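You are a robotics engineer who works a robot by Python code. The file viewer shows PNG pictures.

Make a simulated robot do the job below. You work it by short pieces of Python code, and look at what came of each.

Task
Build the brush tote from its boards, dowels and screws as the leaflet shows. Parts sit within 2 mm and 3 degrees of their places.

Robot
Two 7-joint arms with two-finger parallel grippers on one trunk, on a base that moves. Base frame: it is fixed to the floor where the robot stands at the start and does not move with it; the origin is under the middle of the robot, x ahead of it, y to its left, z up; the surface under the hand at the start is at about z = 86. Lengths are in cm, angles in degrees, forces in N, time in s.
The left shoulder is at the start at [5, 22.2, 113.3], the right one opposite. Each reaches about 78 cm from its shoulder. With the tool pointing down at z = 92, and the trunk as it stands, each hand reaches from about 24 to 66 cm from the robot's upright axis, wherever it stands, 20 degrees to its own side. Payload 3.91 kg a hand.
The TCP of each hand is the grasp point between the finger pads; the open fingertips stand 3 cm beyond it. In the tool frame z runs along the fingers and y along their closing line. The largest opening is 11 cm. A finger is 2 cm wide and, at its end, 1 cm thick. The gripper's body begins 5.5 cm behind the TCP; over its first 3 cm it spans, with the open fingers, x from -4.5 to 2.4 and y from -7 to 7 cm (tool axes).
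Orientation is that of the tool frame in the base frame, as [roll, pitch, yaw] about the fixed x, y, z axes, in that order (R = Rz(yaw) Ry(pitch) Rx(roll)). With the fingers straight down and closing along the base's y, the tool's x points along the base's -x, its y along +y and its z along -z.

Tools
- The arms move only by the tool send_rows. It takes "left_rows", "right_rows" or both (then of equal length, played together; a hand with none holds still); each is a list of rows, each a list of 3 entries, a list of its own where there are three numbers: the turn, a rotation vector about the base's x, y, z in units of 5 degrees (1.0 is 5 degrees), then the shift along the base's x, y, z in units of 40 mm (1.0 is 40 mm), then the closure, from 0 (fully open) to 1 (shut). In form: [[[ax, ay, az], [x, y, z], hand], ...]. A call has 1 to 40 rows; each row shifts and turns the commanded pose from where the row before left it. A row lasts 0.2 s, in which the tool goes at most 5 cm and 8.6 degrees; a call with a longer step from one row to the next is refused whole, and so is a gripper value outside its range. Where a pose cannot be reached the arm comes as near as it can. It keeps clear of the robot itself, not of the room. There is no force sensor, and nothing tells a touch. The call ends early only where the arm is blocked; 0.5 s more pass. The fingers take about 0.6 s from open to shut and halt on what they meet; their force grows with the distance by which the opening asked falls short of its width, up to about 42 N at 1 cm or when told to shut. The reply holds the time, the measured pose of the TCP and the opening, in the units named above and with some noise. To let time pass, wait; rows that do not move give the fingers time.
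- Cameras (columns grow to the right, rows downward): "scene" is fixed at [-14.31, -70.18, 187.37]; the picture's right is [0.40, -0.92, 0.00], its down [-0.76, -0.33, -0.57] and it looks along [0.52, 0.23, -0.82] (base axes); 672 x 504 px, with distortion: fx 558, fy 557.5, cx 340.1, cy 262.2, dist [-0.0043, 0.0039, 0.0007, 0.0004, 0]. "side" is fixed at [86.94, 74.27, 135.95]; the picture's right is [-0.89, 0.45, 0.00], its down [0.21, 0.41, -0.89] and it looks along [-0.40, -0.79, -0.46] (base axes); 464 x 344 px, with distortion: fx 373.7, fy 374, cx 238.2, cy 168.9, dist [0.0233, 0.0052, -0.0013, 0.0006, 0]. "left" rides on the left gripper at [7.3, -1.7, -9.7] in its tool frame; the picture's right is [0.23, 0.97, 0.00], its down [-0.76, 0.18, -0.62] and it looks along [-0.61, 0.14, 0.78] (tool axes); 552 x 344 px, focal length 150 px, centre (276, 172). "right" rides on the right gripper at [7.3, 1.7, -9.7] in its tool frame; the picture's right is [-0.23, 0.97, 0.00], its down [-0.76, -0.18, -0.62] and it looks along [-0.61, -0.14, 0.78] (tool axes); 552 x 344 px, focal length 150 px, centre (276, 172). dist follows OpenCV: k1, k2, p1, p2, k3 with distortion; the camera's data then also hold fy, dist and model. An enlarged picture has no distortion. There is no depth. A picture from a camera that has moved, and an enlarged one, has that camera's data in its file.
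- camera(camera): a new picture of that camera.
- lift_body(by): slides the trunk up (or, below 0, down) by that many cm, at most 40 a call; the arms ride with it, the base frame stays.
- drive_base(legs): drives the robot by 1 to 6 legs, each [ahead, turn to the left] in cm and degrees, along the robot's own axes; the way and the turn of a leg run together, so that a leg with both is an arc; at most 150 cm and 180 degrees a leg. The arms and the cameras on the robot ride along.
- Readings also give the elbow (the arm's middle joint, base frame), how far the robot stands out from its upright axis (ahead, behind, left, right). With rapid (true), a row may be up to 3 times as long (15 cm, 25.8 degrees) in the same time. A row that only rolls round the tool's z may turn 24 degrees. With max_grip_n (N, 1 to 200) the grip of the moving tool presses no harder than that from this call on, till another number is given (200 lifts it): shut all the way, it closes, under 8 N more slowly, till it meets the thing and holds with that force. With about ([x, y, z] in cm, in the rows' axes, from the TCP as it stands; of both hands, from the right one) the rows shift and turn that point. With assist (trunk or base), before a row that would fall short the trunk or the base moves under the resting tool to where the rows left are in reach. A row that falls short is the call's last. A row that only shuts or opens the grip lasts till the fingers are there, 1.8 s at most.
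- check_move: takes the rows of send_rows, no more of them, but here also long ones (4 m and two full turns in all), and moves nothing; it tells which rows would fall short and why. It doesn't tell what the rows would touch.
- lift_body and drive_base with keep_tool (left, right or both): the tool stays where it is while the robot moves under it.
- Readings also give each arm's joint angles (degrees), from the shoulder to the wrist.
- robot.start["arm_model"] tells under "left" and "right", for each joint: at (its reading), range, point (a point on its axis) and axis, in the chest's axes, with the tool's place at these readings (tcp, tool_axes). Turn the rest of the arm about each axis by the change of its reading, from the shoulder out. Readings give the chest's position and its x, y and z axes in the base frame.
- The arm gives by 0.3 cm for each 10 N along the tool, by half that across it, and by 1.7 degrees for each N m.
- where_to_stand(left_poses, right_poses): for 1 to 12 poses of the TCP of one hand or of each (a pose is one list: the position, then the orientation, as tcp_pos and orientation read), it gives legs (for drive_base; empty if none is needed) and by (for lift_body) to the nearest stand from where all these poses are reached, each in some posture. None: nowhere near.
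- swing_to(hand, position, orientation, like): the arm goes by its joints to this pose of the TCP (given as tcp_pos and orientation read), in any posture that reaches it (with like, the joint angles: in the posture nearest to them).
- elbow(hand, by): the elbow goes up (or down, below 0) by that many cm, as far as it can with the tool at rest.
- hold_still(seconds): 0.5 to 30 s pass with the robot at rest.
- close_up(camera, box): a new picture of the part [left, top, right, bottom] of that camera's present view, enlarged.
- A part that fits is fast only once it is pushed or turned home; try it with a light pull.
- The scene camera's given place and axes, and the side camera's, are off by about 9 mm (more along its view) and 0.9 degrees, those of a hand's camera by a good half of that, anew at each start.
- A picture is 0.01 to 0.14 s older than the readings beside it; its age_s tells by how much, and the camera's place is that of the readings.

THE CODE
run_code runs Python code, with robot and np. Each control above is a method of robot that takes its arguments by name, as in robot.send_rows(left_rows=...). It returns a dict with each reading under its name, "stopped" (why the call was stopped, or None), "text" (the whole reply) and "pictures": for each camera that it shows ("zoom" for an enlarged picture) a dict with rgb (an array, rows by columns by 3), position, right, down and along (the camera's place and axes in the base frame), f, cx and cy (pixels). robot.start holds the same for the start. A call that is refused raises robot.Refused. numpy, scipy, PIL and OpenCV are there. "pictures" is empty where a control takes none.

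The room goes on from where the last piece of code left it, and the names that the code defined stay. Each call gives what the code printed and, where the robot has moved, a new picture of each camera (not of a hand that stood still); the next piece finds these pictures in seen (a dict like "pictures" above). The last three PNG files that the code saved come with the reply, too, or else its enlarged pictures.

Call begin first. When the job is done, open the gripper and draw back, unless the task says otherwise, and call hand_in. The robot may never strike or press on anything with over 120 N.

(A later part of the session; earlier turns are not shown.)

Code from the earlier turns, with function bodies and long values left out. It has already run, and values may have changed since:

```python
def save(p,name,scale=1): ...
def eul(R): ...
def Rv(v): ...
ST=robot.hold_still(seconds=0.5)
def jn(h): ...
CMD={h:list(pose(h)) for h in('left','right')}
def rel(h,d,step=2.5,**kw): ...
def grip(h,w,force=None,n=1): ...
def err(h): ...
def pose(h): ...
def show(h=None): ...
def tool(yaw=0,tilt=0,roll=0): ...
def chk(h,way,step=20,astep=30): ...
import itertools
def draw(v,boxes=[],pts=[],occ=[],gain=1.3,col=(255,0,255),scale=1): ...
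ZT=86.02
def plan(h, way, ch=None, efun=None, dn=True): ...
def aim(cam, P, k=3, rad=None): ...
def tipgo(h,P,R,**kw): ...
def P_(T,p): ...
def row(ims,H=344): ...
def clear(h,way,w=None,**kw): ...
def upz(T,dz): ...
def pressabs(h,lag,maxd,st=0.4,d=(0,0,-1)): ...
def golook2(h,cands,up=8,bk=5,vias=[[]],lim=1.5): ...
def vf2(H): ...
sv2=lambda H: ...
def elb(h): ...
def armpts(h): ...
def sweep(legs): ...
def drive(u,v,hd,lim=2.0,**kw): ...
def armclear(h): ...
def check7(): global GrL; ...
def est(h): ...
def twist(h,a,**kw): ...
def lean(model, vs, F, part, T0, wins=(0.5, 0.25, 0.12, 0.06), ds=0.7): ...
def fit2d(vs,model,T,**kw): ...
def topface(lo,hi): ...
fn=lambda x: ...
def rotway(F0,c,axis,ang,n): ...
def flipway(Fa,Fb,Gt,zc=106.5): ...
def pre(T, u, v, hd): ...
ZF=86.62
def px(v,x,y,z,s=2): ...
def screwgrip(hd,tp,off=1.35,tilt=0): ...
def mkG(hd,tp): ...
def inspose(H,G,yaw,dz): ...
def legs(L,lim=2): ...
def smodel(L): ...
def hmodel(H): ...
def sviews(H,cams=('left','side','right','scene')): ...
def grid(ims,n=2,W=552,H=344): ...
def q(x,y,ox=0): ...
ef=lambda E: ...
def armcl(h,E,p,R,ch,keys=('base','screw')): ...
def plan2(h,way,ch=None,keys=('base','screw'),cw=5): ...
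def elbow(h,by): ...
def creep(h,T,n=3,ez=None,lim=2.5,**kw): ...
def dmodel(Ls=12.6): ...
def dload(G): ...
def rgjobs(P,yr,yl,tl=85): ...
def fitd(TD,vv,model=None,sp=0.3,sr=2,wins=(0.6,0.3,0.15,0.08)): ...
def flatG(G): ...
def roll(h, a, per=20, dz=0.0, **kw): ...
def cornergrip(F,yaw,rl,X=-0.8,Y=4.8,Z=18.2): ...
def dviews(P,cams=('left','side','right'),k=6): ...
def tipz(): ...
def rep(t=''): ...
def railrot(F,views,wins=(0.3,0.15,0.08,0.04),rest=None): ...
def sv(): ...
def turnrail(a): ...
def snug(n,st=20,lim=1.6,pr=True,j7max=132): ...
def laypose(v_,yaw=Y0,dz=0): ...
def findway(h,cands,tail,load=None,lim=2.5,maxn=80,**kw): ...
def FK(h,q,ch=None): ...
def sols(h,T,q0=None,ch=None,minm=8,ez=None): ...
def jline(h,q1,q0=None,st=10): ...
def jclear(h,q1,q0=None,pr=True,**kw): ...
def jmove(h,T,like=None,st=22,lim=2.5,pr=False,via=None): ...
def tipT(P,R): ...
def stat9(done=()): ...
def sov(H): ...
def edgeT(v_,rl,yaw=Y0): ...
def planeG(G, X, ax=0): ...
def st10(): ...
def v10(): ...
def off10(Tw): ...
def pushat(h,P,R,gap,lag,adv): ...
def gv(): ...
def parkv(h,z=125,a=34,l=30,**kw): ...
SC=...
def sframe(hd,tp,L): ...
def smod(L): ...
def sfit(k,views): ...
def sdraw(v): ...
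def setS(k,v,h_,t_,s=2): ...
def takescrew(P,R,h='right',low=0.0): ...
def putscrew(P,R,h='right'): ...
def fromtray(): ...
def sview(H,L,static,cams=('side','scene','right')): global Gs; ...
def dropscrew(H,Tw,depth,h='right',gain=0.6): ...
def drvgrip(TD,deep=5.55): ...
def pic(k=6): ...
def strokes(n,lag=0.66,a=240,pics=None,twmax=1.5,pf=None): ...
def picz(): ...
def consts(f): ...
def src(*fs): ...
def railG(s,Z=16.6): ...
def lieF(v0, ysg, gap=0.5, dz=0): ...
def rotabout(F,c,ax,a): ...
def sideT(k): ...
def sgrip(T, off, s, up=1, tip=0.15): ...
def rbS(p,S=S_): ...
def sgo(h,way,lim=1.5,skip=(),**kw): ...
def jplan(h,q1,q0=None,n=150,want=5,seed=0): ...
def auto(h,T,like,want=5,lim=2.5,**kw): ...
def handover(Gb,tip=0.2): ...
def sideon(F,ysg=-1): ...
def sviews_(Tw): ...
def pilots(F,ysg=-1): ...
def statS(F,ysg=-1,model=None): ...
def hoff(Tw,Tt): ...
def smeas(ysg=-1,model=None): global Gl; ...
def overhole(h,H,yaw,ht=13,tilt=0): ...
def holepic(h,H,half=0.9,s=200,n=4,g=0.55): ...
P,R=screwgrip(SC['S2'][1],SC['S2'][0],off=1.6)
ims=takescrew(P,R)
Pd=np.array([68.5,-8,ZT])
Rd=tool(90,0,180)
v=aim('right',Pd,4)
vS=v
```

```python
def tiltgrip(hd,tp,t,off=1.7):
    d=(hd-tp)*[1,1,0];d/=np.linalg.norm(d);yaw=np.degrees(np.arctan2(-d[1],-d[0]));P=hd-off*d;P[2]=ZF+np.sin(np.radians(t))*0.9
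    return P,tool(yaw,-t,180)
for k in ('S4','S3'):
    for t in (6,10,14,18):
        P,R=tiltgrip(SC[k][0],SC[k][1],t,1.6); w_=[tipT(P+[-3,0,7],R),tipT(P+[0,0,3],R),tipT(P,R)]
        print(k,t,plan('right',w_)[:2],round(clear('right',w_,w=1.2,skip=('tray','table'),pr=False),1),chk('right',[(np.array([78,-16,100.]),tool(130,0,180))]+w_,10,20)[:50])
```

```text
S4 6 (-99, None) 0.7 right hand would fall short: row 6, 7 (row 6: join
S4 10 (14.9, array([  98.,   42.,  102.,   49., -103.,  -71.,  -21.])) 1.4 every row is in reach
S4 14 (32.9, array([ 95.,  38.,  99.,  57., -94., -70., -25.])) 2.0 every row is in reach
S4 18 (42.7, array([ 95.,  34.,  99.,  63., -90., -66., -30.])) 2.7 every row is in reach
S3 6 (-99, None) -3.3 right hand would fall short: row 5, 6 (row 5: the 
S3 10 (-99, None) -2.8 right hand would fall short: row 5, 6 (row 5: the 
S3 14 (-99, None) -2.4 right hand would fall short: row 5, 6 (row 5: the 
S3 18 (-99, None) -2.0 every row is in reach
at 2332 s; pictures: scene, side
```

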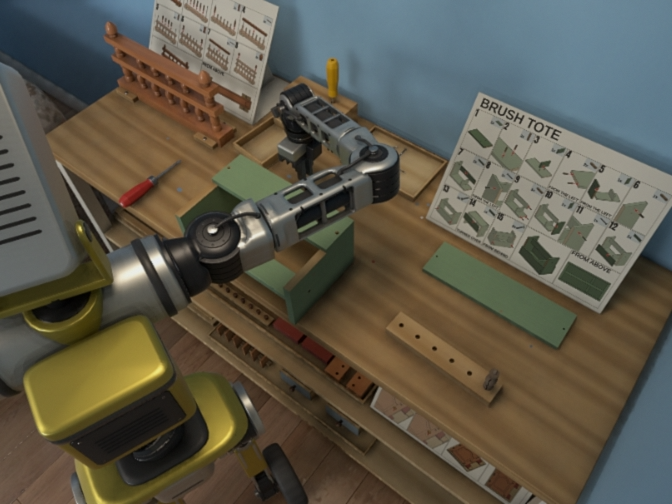

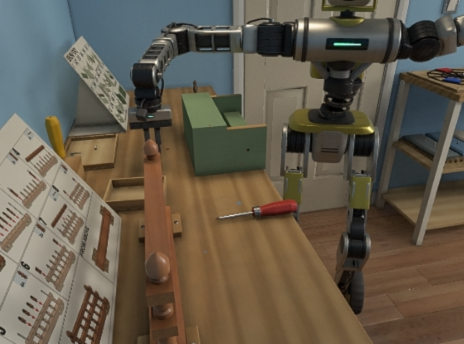

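```python
P,R=tiltgrip(SC['S4'][0],SC['S4'][1],15,1.6)
sgo('right',[(np.array([70,-10,99.]),tool(100,0,180)),(np.array([80,-17,101.]),tool(140,0,180)),tipT(P+[-3,0,7],R),tipT(P+[-0.8,0,3],R)],skip=('tray',)); print(armclear('right'))
vS=aim('right',np.array([91.3,-19.5,ZF]),3.5)
save(sdraw(vS),'a.png',2)
```

```text
right [ 89.74 -20.74  92.9 ] err [-0.07 -0.08  0.15] [ 0.4 -0.  -0.1] w 1.34 q [  87   87 -103   46  -86   66 -151]
(np.float64(5.4), 'wall')
at 2336 s; pictures: scene, right, side, t.png, a.png
```

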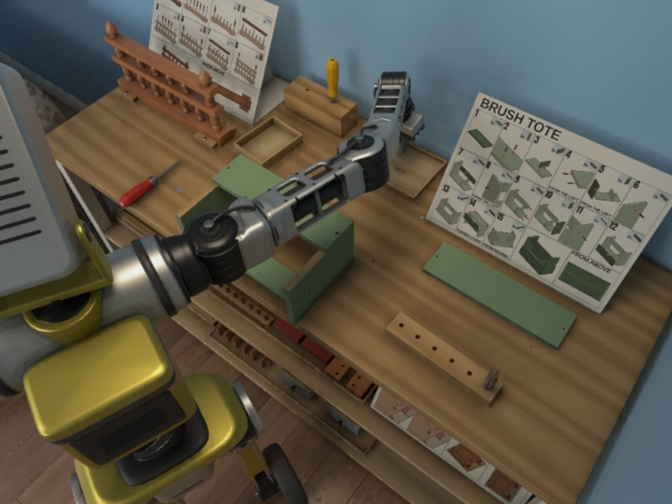

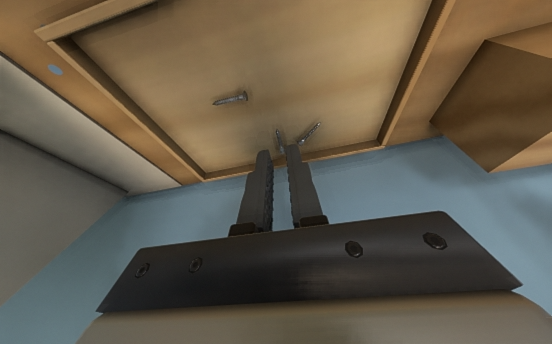

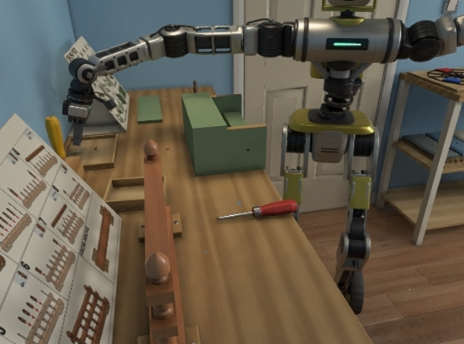

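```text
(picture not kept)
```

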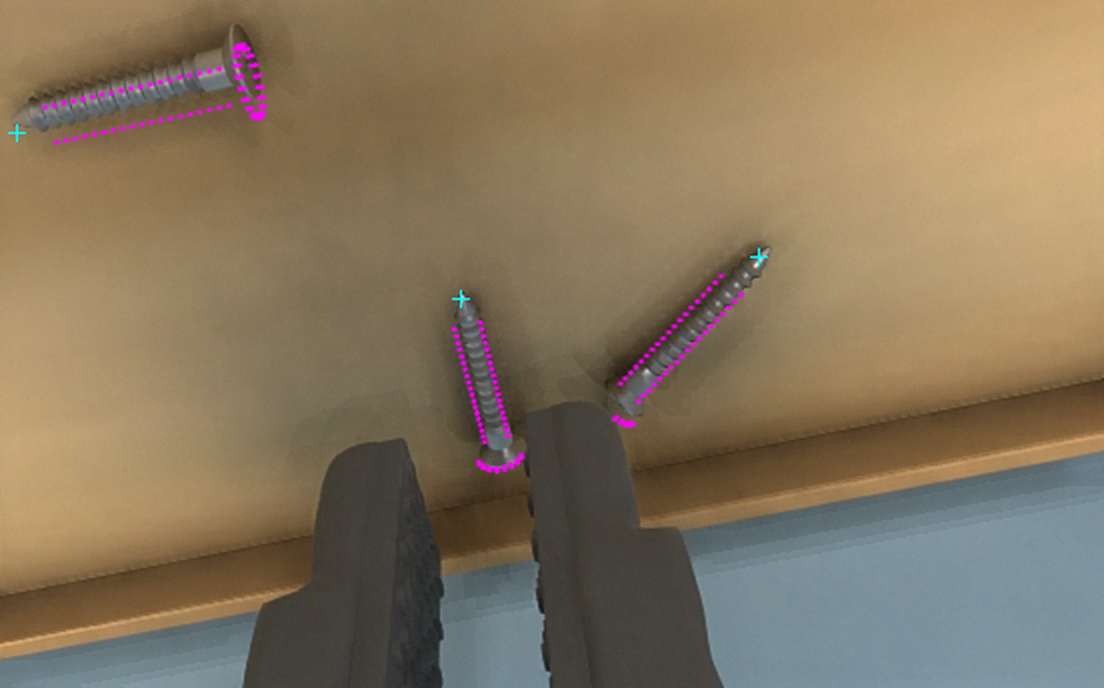

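```python
setS('S4',vS,(499,461),(463,291)); setS('S3',vS,(620,410),(770,247)); setS('S1',vS,(238,62),(14,122))
P,R=tiltgrip(SC['S4'][0],SC['S4'][1],15,1.55)
def takescrew2(P,R,h='right',w=1.05,force=20):
    grip(h,w)
    tipgo(h,P+[0,0,2.0],R,step=1.5);tipgo(h,P+[0,0,0.7],R,step=0.7)
    e=err(h)[0];rel(h,-0.6*e*[1,1,0],free=False)
    im=draw(aim(h,P,6),gain=1.5)
    log=pressabs(h,0.3,1.3,st=0.2);print('floor',(P_(pose(h),[0,0,3])-P).round(2))
    rel(h,[0,0,log[-1][1]-0.03],step=0.3,free=False)
    w=grip(h,0,force=force,n=2);rel(h,[0,0,1.5],step=0.7,free=False);print('w',w,ST[h+'_grip_width'])
    return [im,draw(aim(h,P_(est(h),[0,0,3]),6),gain=1.5)]
ims=takescrew2(P,R); save(row(ims),'a.png')
```

```text
S4 [ 93.13 -20.75  87.  ] [ 89.87 -20.57  86.79] 3.28
S3 [ 92.59 -18.68  87.  ] [ 90.35 -16.29  86.79] 3.28
S1 [ 85.97 -22.3   87.  ] [ 86.02 -25.19  86.79] 2.89
 (adv,lag) 0.13,0.09 0.34,0.08 0.62,-0.00 0.87,-0.05 0.87,0.15 0.88,0.34
floor [ 0.05  0.03 -0.15]
w 0.27 0.29
at 2344 s; pictures: scene, right, side, t.png, a.png
```

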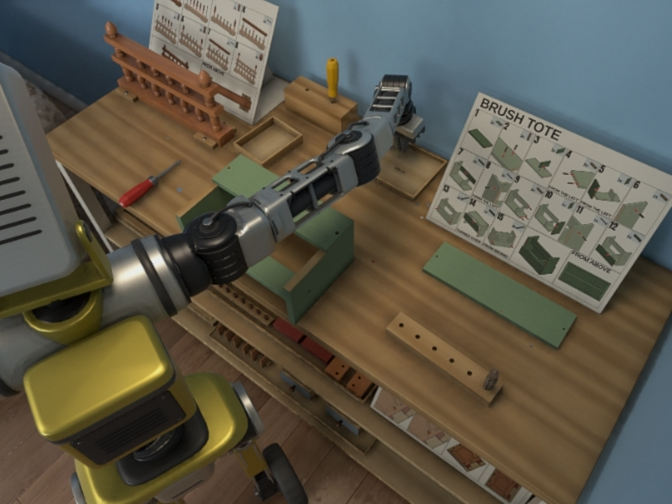

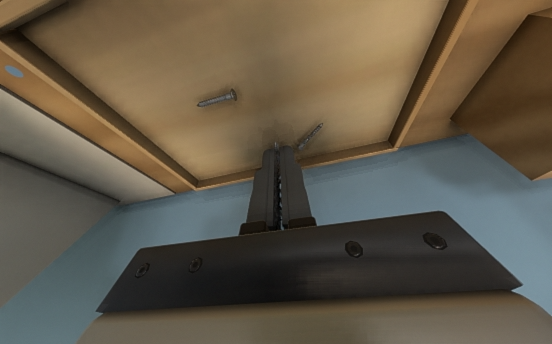

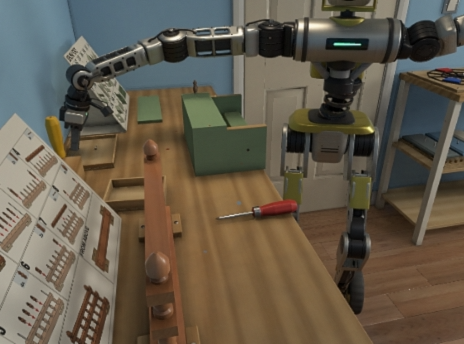

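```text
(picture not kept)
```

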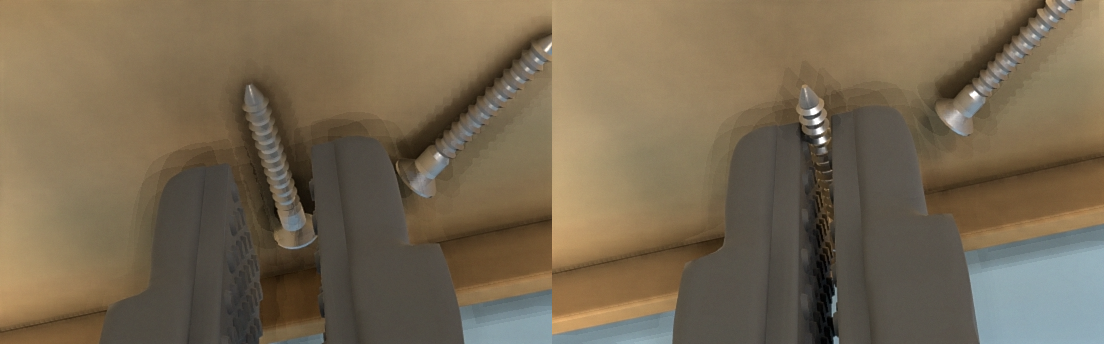

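```python
Pd=np.array([68.5,-16,ZT+0.1]); Rd=tool(95,-15,180)
rel('right',[-1,0,3],step=1.2)
sgo('right',[tipT(P+[-5,0,7],R),tipT([76,-17,94],tool(125,-15,180)),tipT(Pd+[0,0,6],Rd)],skip=('tray',)); print(armclear('right'))
tipgo('right',Pd+[0,0,2],Rd,step=1.5); print(armclear('right'))
putscrew(Pd,Rd)
vS=aim('right',Pd,4)
d_=Rv([0,0,95])@np.array([1.,0,0]); SC['S4']=(Pd-1.55*d_+[0,0,0.28],Pd+1.45*d_+[0,0,0.07],3.0)
save(sdraw(vS),'a.png',2)
for yaw,t in itertools.product((150,160,170,180),(14,18,22)):
    P=np.array([91.3,-17.4,ZF+0.15]);R=tool(yaw,-t,180); w_=[tipT(P+[-3,0,7],R),tipT(P+[0,0,3],R),tipT(P,R)]
    print(yaw,t,plan('right',w_)[0],round(clear('right',w_,w=2.5,skip=('tray','table'),pr=False),1),end=' | ')
```

```text
right [ 68.39 -15.29  95.32] err [-0.04 -0.06  0.3 ] [ 0.2  0.3 -0.3] w 0.29 q [ 85  98 -92 100 -96  97 -24]
(np.float64(10.1), 'base')
(np.float64(7.8), 'base')
 (adv,lag) 0.21,0.04 0.41,0.04 0.46,0.19 0.46,0.30
150 14 18.6 -1.0 | 150 18 31.1 -0.4 | 150 22 38.9 0.2 | 160 14 25.6 -0.0 | 160 18 36.5 0.6 | 160 22 44.1 1.2 | 170 14 29.3 1.1 | 170 18 39.7 1.7 | 170 22 47.4 2.4 | 180 14 31.1 2.0 | 180 18 41.4 2.7 | 180 22 47.4 3.4 |
at 2355 s; pictures: scene, right, side, t.png, a.png
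```

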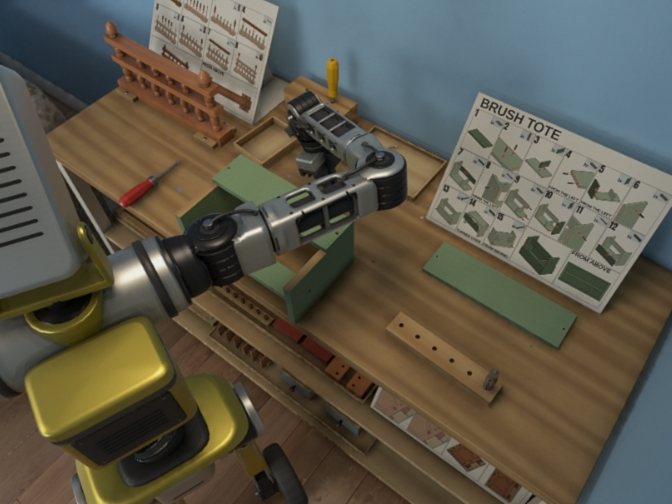

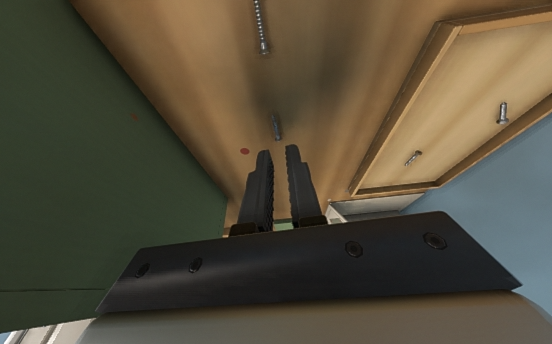

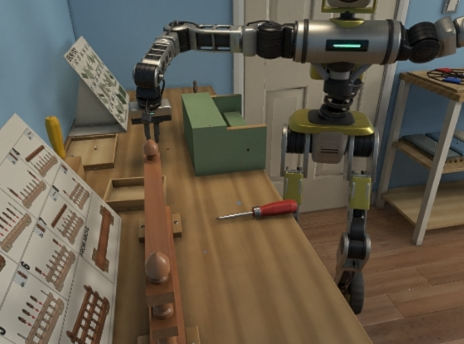

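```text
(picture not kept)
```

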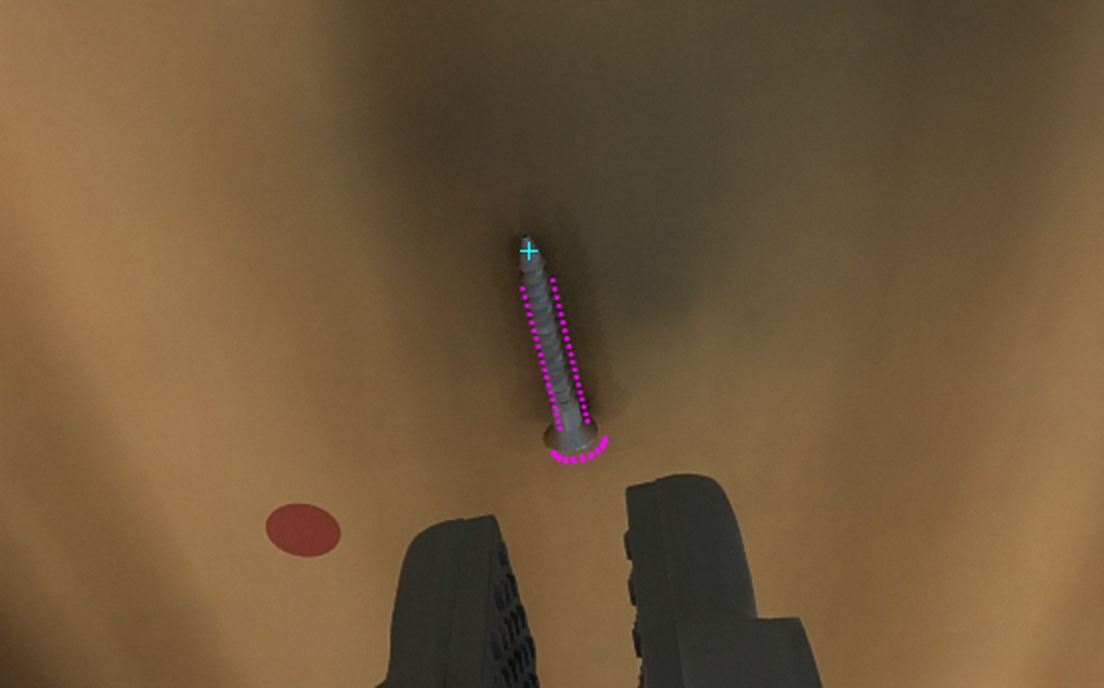

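```python
P=np.array([91.4,-17.45,ZF+0.15]);R=tool(172,-18,180)
sgo('right',[upz(CMD['right'],3),tipT([76,-17,94],tool(125,-15,180)),tipT(P+[-5,0,7],R),tipT(P+[-0.5,0,2.5],R)],skip=('tray',)); print(armclear('right'))
grip('right',3.0)
tipgo('right',P+[0,0,0.7],R,step=0.7); ims=[sdraw(aim('right',P,5))]
log=pressabs('right',0.25,1.3,st=0.2);print('floor',(P_(pose('right'),[0,0,3])-P).round(2))
rel('right',[0,0,log[-1][1]],step=0.3,free=False)
for w in (2.3,1.7,1.2): grip('right',w,force=20,n=2)
ims+=[draw(aim('right',P,5),gain=1.5)]
save(row(ims),'a.png')
```

```text
right [ 89.95 -17.46  92.17] err [-0.03 -0.14  0.05] [ 0.1 -0.3  0.1] w 1.28 q [  74   84  -86   48  -95   66 -137]
(np.float64(6.2), 'wall')
 (adv,lag) 0.27,0.08 0.51,0.04 0.57,0.18 0.60,0.32
floor [-0.14 -0.01  0.26]
at 2366 s; pictures: scene, right, side, t.png, a.png
```

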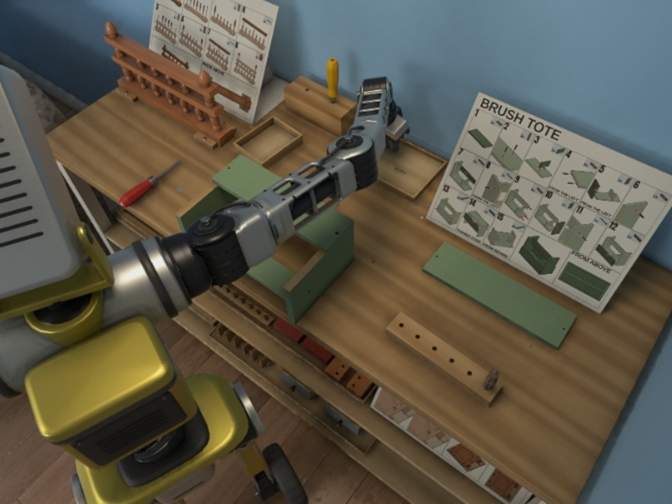

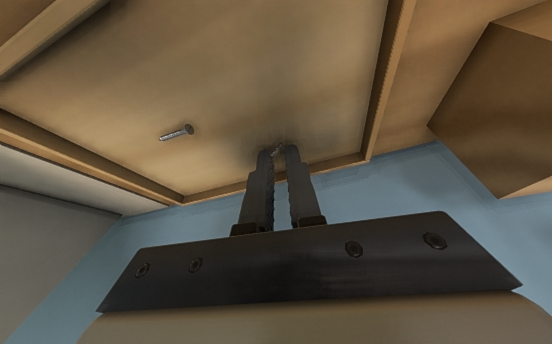

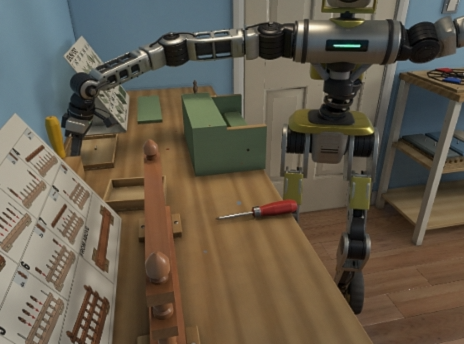

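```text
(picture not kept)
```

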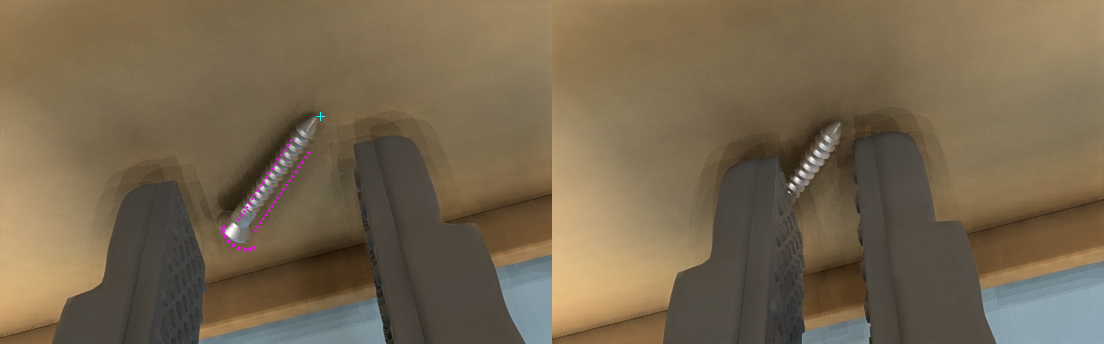

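```python
rel('right',[0,0,1.5],step=0.6,free=False); grip('right',4.0)
vS=aim('right',P,5); save(sdraw(vS),'b.png',2)
P=np.array([91.6,-17.55,ZF+0.1]);R=tool(178,-14,180)
print(clear('right',[tipT(P,R)],skip=('tray','table')),chk('right',[tipT(P,R)],10,20)[:40])
tipgo('right',P+[0,0,1.2],R,step=0.7);tipgo('right',P+[0,0,0.6],R,step=0.7); ims=[sdraw(aim('right',P,5))]
log=pressabs('right',0.3,1.3,st=0.2);print('floor',(P_(pose('right'),[0,0,3])-P).round(2))
rel('right',[0,0,log[-1][1]-0.03],step=0.3,free=False)
for w in (3.0,2.3,1.7,1.2): grip('right',w,force=20,n=2)
ims+=[draw(aim('right',P,5),gain=1.5)]
save(row(ims),'a.png')
```

```text
1.7029409304662533 every row is in reach
 (adv,lag) 0.24,0.07 0.39,0.12 0.59,0.12 0.59,0.32
floor [-0.08 -0.15  0.12]
at 2376 s; pictures: scene, right, side, b.png, t.png, a.png
```

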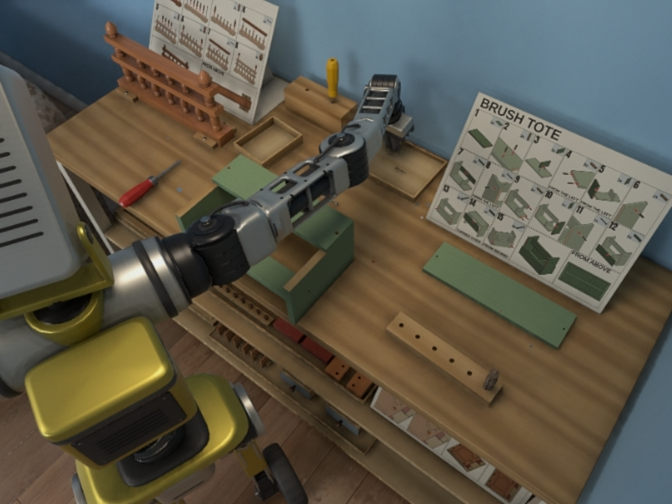

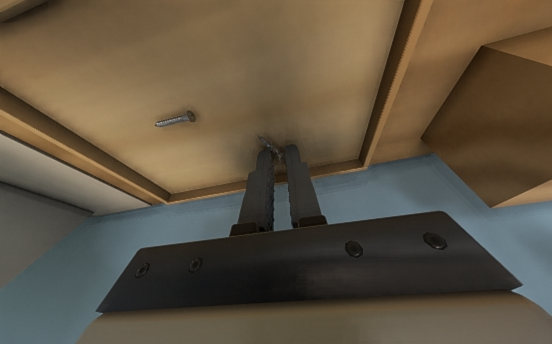

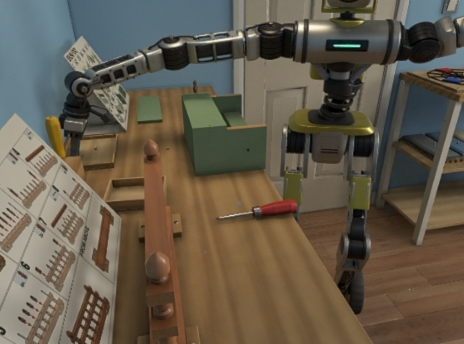

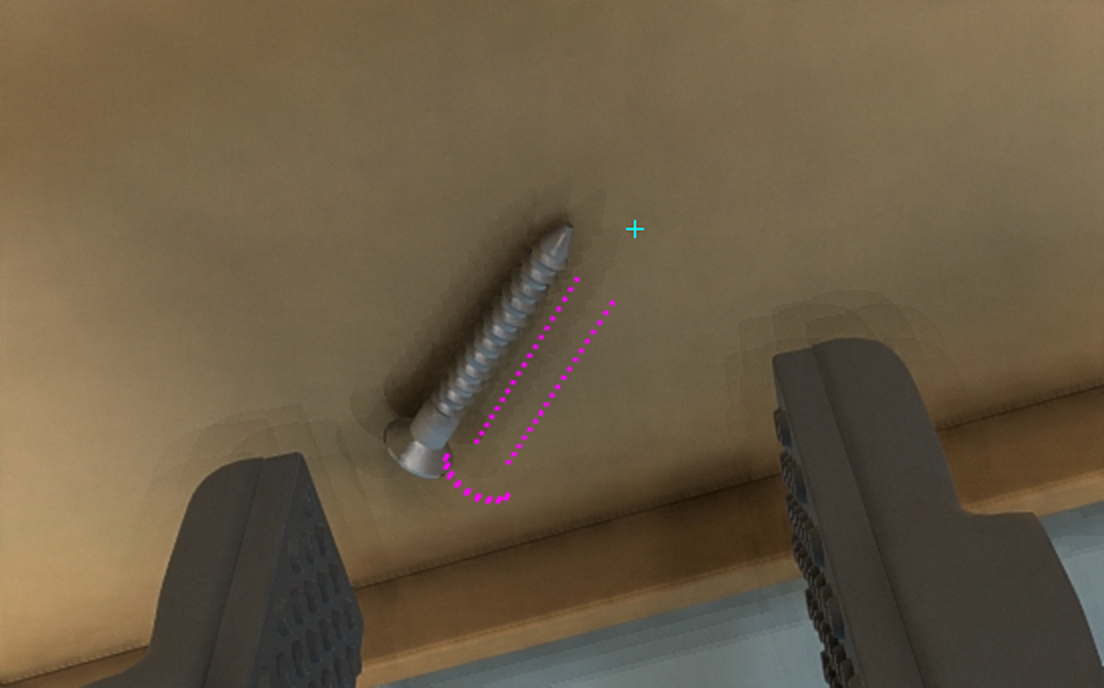

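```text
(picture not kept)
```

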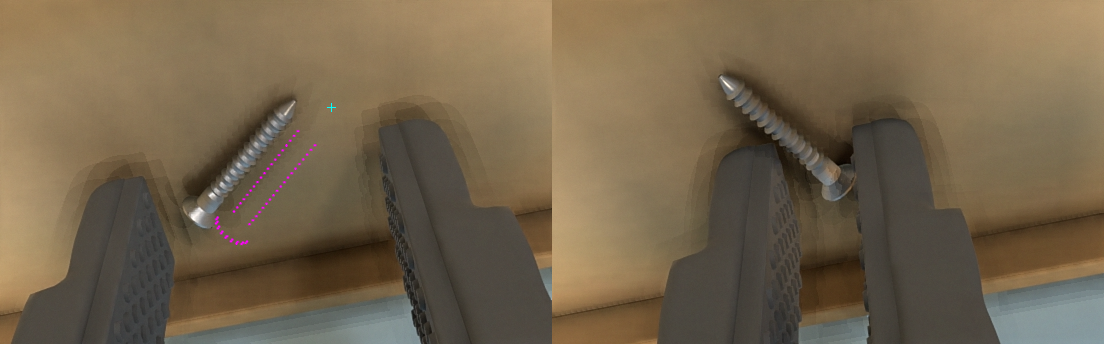

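```python
grip('right',2.2,n=2); rel('right',[0,0,1.8],step=0.6,free=False)
vS=aim('right',P,5); save(sdraw(vS),'a.png',2)
```

```text
at 2378 s; pictures: scene, right, side, t.png, a.png
```

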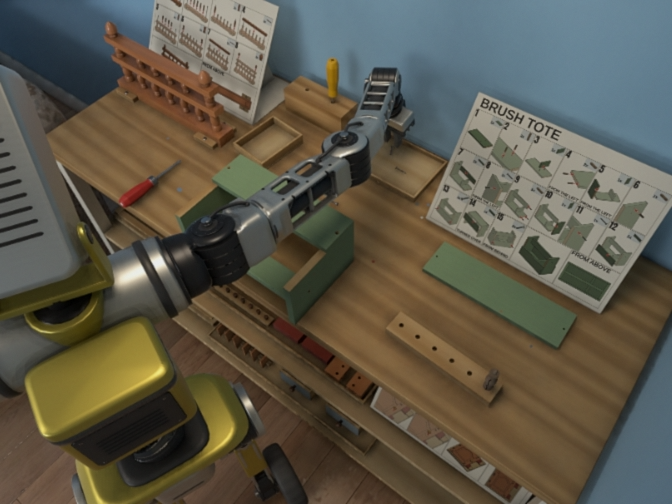

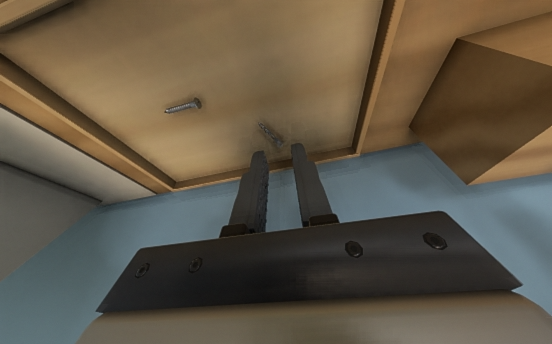

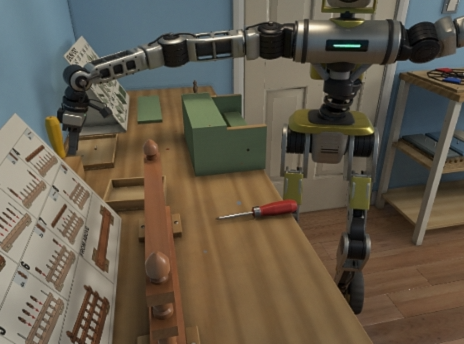

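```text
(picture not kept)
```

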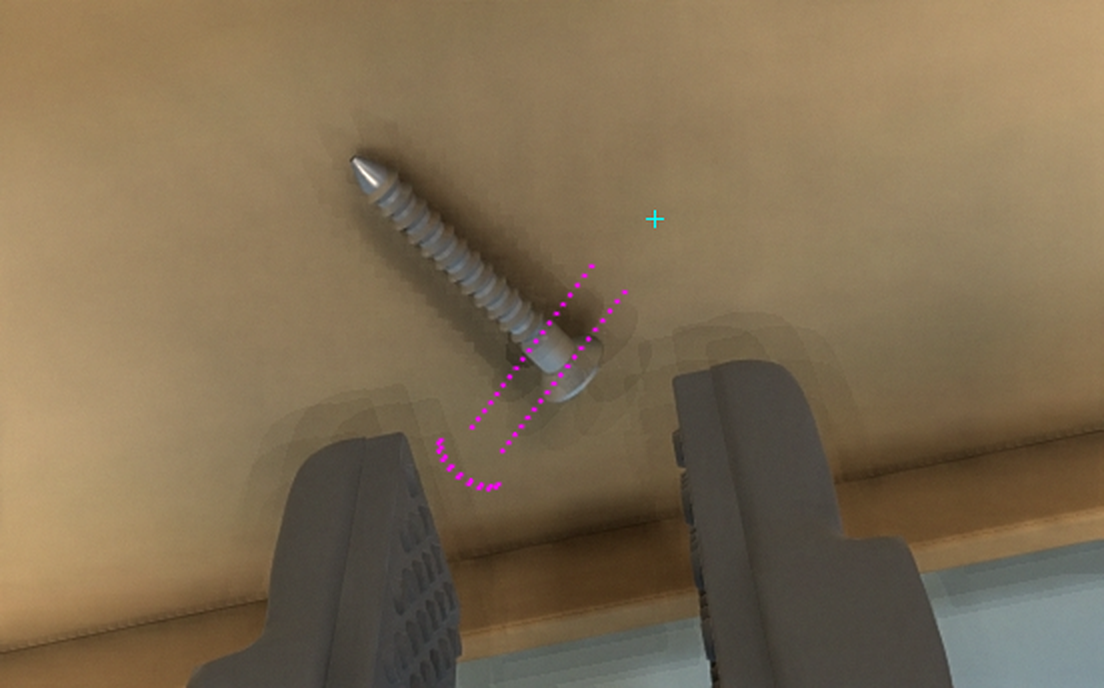

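```python
setS('S3',vS,(574,374),(352,157))
P,R=tiltgrip(SC['S3'][0],SC['S3'][1],14,1.55); yaw0=np.degrees(np.arctan2(R[1,0],R[0,0]))%360; print(P,yaw0,jn('right'))
for yaw,t in itertools.product((190,195,200,yaw0),(10,14)):
    R=tool(yaw,-t,180); w_=[tipT(P+[0,0,2],R),tipT(P,R)]
    print(round(yaw),t,sols('right',w_[1])[0].round(),round(clear('right',w_,w=1.5,skip=('tray','table'),pr=False),1),chk('right',w_,10,20)[:60])
```

```text
S3 [ 91.76 -17.38  87.  ] [ 88.97 -18.69  86.79] 3.08
[ 90.354 -18.039  86.838] 205.16090988894183 [  72.5   78.2  -84.1   34.1  -89.    68.  -152.7]
190 10 [ 59.  50.  64.  29. -34. -84. -14.] 1.2 every row is in reach
190 14 [  73.   82.  -93.   41.  -81.   62. -163.] 1.8 every row is in reach
195 10 [ 59.  51.  64.  28. -33. -84. -19.] 0.6 right hand would fall short: row 2 (row 2: joint 7 at its en
195 14 [ 65.  43.  82.  40. -53. -79. -29.] 1.3 every row is in reach
200 10 [ 59.  51.  64.  28. -32. -84. -24.] 0.1 right hand would fall short: row 2, 3 (row 2: joint 7 at its
200 14 [ 65.  44.  82.  40. -52. -80. -34.] 0.7 right hand would fall short: row 3 (row 3: joint 7 at its en
205 10 [ 57.  53.  59.  26. -26. -85. -28.] -0.3 right hand would fall short: row 2, 3 (row 2: joint 7 at its
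205 14 [ 62.  45.  79.  39. -45. -82. -38.] 0.3 right hand would fall short: row 2, 3 (row 2: joint 7 at its
at 2378 s; pictures: scene, side
```

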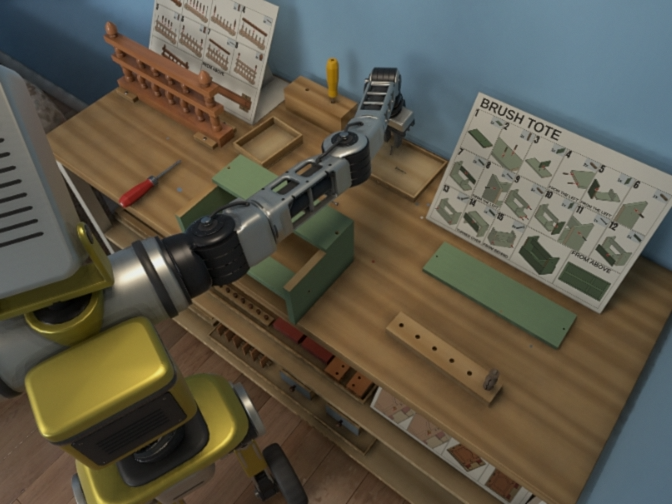

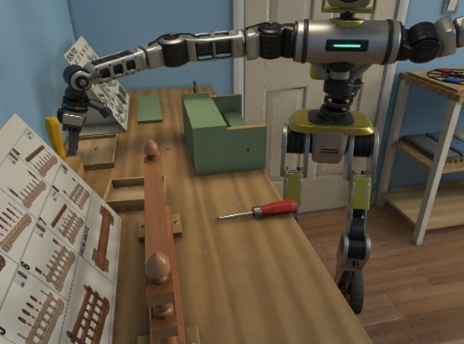

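```python
P=np.array([90.5,-17.98,ZF+0.15]);R=tool(190,-14,180)
ims=takescrew2(P,R,w=1.8); save(row(ims),'a.png')
```

```text
(adv,lag) 0.21,0.11 0.34,0.18 0.64,0.08 0.66,0.26 0.66,0.40
floor [-0.1  -0.1   0.16]
w 0.01 0.01
at 2385 s; pictures: scene, right, side, t.png, a.png
```

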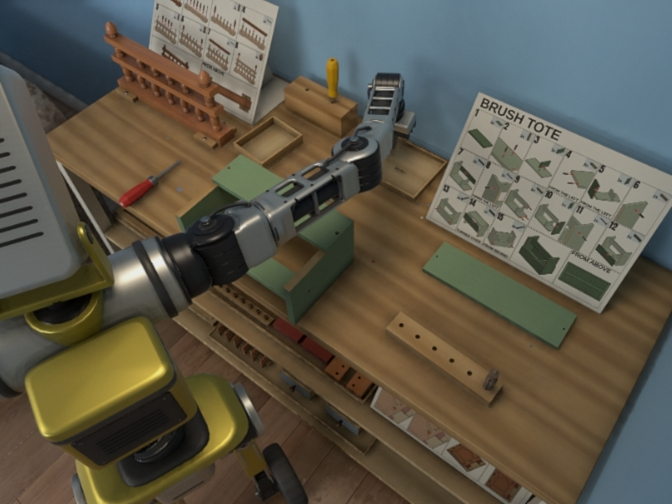

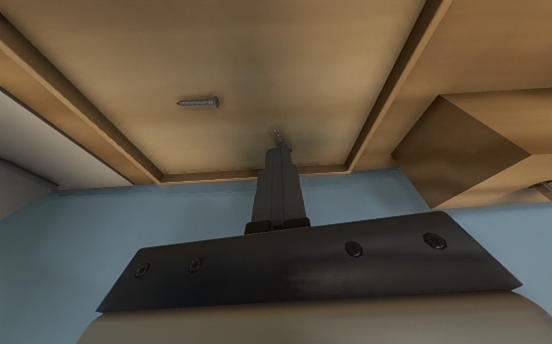

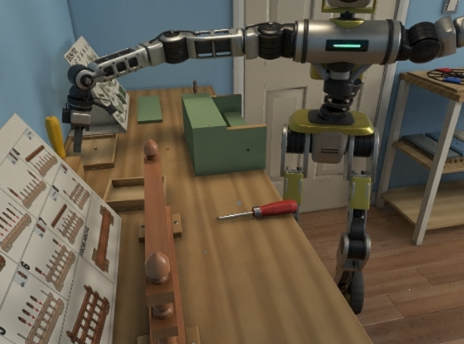

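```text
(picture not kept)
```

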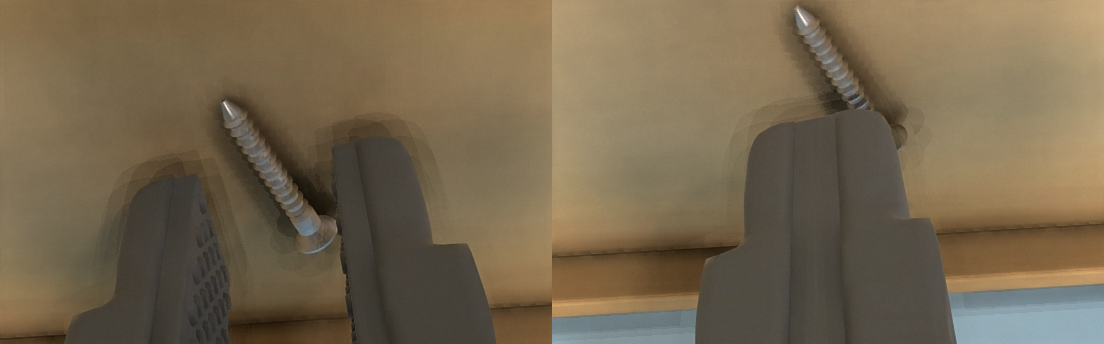

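```python
grip('right',2.3,n=2)
vS=aim('right',P,5); save(sdraw(vS),'a.png',2); show('right')
```

```text
right [ 89.82 -18.25  91.46] err [ 0.   -0.17  0.15] [ 0.2 -0.2 -0.2] w 2.29 q [  69   83  -83   42  -86   66 -162]
at 2386 s; pictures: scene, right, side, t.png, a.png
```

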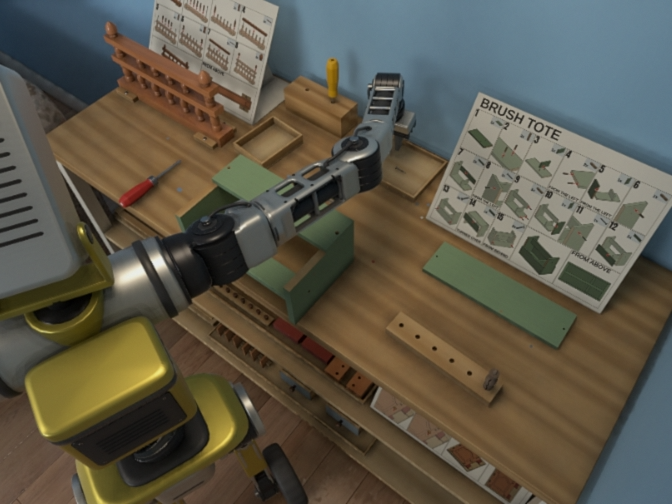

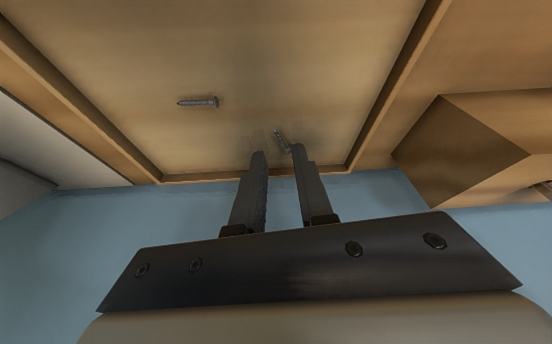

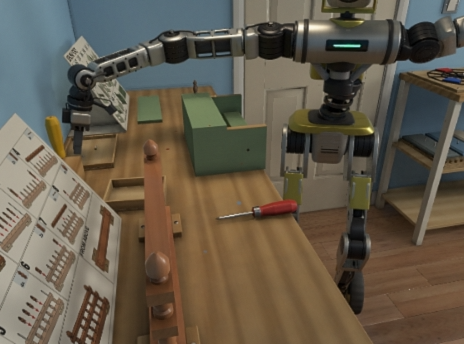

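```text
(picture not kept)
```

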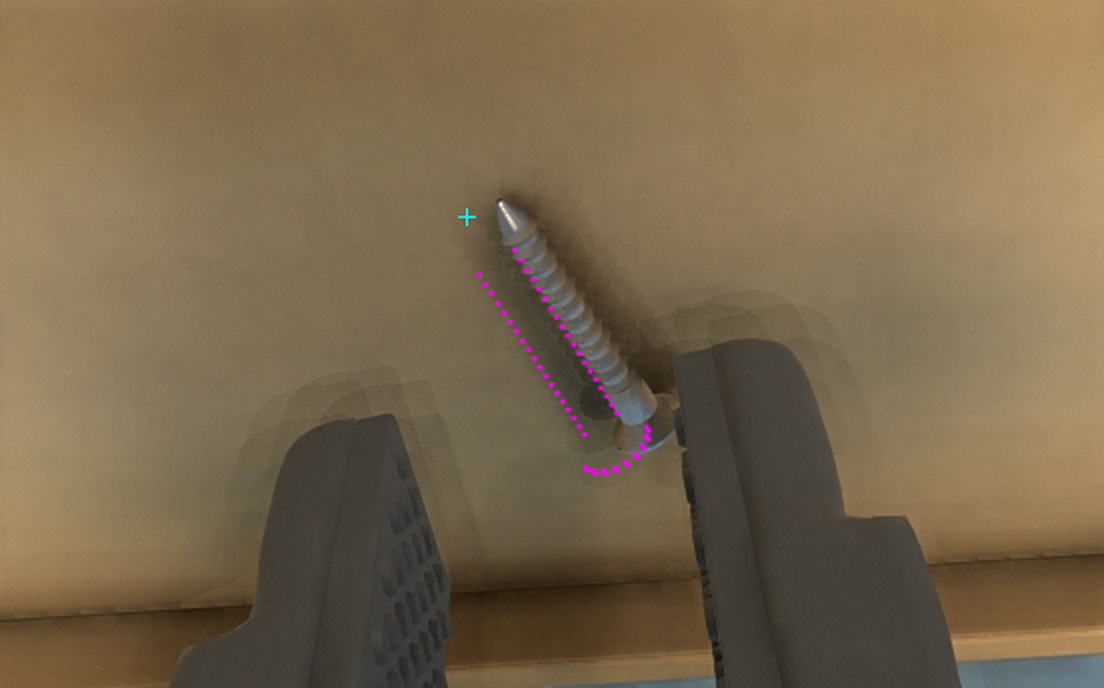

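```python
setS('S3',vS,(648,428),(499,200))
P,_=tiltgrip(SC['S3'][0],SC['S3'][1],10,1.4); R=tool(188,-11,180); print(P,clear('right',[tipT(P,R)],skip=('tray','table')))
tipgo('right',P+[0,0,1.4],R,step=0.7);tipgo('right',P+[0,0,0.7],R,step=0.7);e=err('right')[0];rel('right',-0.6*e*[1,1,0],free=False); show('right')
ims=[sdraw(aim('right',P,6))]
log=pressabs('right',0.38,1.3,st=0.2);print('floor',(P_(pose('right'),[0,0,3])-P).round(2))
rel('right',[0,0,log[-1][1]-0.22],step=0.3,free=False); show('right')
print(grip('right',1.3,force=20,n=2),grip('right',0,force=20,n=2))
rel('right',[0,0,1.5],step=0.7,free=False); print(ST['right_grip_width'])
ims+=[draw(aim('right',P_(est('right'),[0,0,3]),6),gain=1.5)]; save(row(ims),'a.png')
```

```text
S3 [ 91.55 -17.04  87.  ] [ 88.82 -18.39  86.79] 3.05
[ 90.295 -17.66   86.776] 1.6222386648198786
right [ 89.79 -17.87  90.48] err [ 0.08 -0.25  0.06] [0.  0.  0.1] w 2.29 q [  69   79  -83   34  -85   69 -164]
 (adv,lag) 0.29,-0.03 0.42,0.04 0.54,0.12 0.84,0.02 0.84,0.22 0.84,0.42
floor [-0.04  0.06 -0.08]
right [ 89.67 -17.69  89.64] err [-0.03 -0.07  0.22] [ 0.  -0.1  0.1] w 2.29 q [  68   78  -83   33  -83   68 -165]
1.31 0.25
0.27
at 2394 s; pictures: scene, right, side, t.png, a.png
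```

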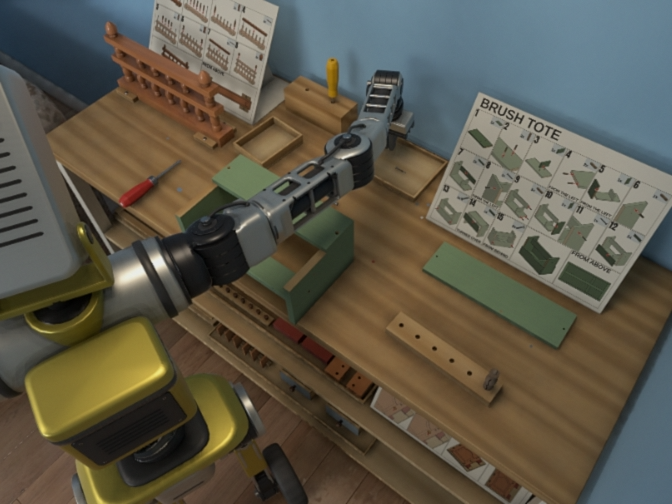

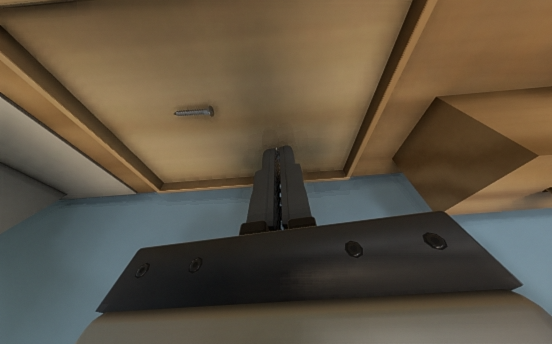

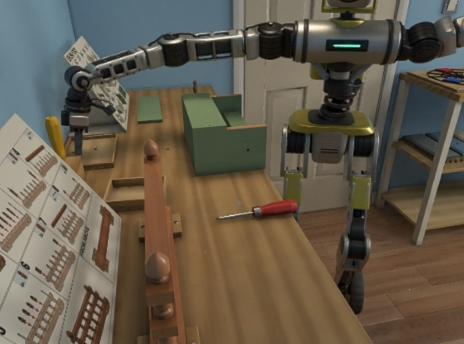

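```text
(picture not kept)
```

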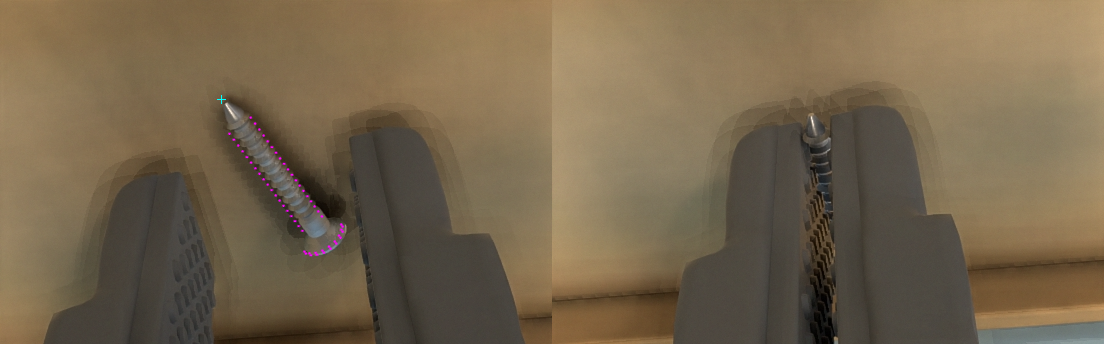

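```python
Pd=np.array([68.5,-24,ZT+0.1]); Rd=tool(105,-11,180)
rel('right',[-1,0,3],step=1.2)
sgo('right',[tipT(P+[-5,0,7],tool(175,-11,180)),tipT([76,-21,94],tool(125,-11,180)),tipT(Pd+[0,0,6],Rd)],skip=('tray',)); print(armclear('right'))
tipgo('right',Pd+[0,0,2],Rd,step=1.5); print(armclear('right'))
putscrew(Pd,Rd)
vS=aim('right',Pd,4)
d_=Rv([0,0,105])@np.array([1.,0,0]); SC['S3']=(Pd-1.7*d_+[0,0,0.28],Pd+1.3*d_+[0,0,0.07],3.0)
save(sdraw(vS),'a.png',1)
P,R=screwgrip(*SC['S1'][:2])
sgo('right',[upz(CMD['right'],3),tipT(P+[-4,0,8],R),tipT(P+[0,0,3],R)],skip=('tray',)); print(armclear('right'))
vS=aim('right',P,6); save(sdraw(vS),'b.png',2)
```

```text
right [ 68.35 -23.59  95.09] err [-0.01 -0.14  0.03] [-0.1  0.4 -0.3] w 0.27 q [ 76 115 -87 107 -95  87 -44]
(np.float64(10.4), 'base')
(np.float64(7.8), 'base')
 (adv,lag) 0.25,0.05 0.40,0.10 0.46,0.24
right [ 85.92 -23.75  92.75] err [-0.08 -0.09  0.13] [ 0.1  0.  -0.1] w 1.32 q [ 75  87 -90  39 -79  80 -71]
(np.float64(4.2), 'wall')
at 2408 s; pictures: scene, right, side, a.png, t.png, b.png
```

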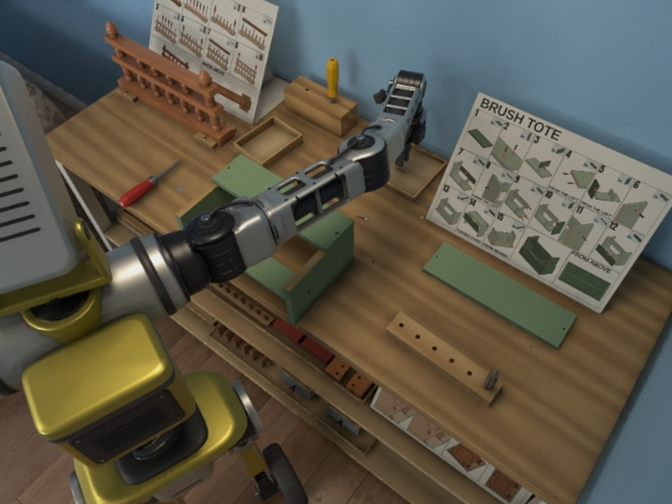

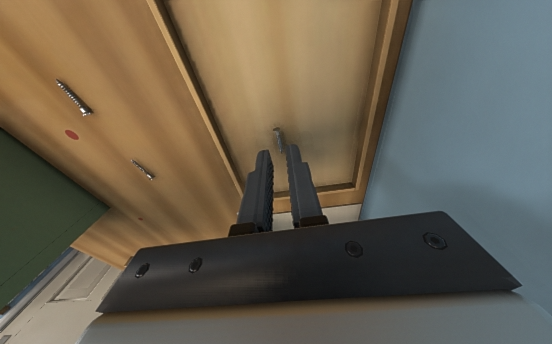

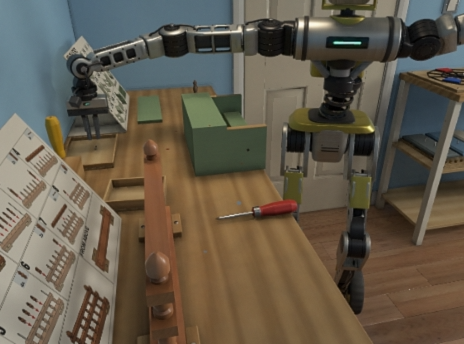

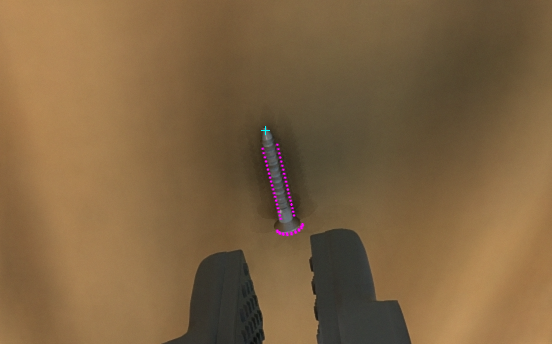

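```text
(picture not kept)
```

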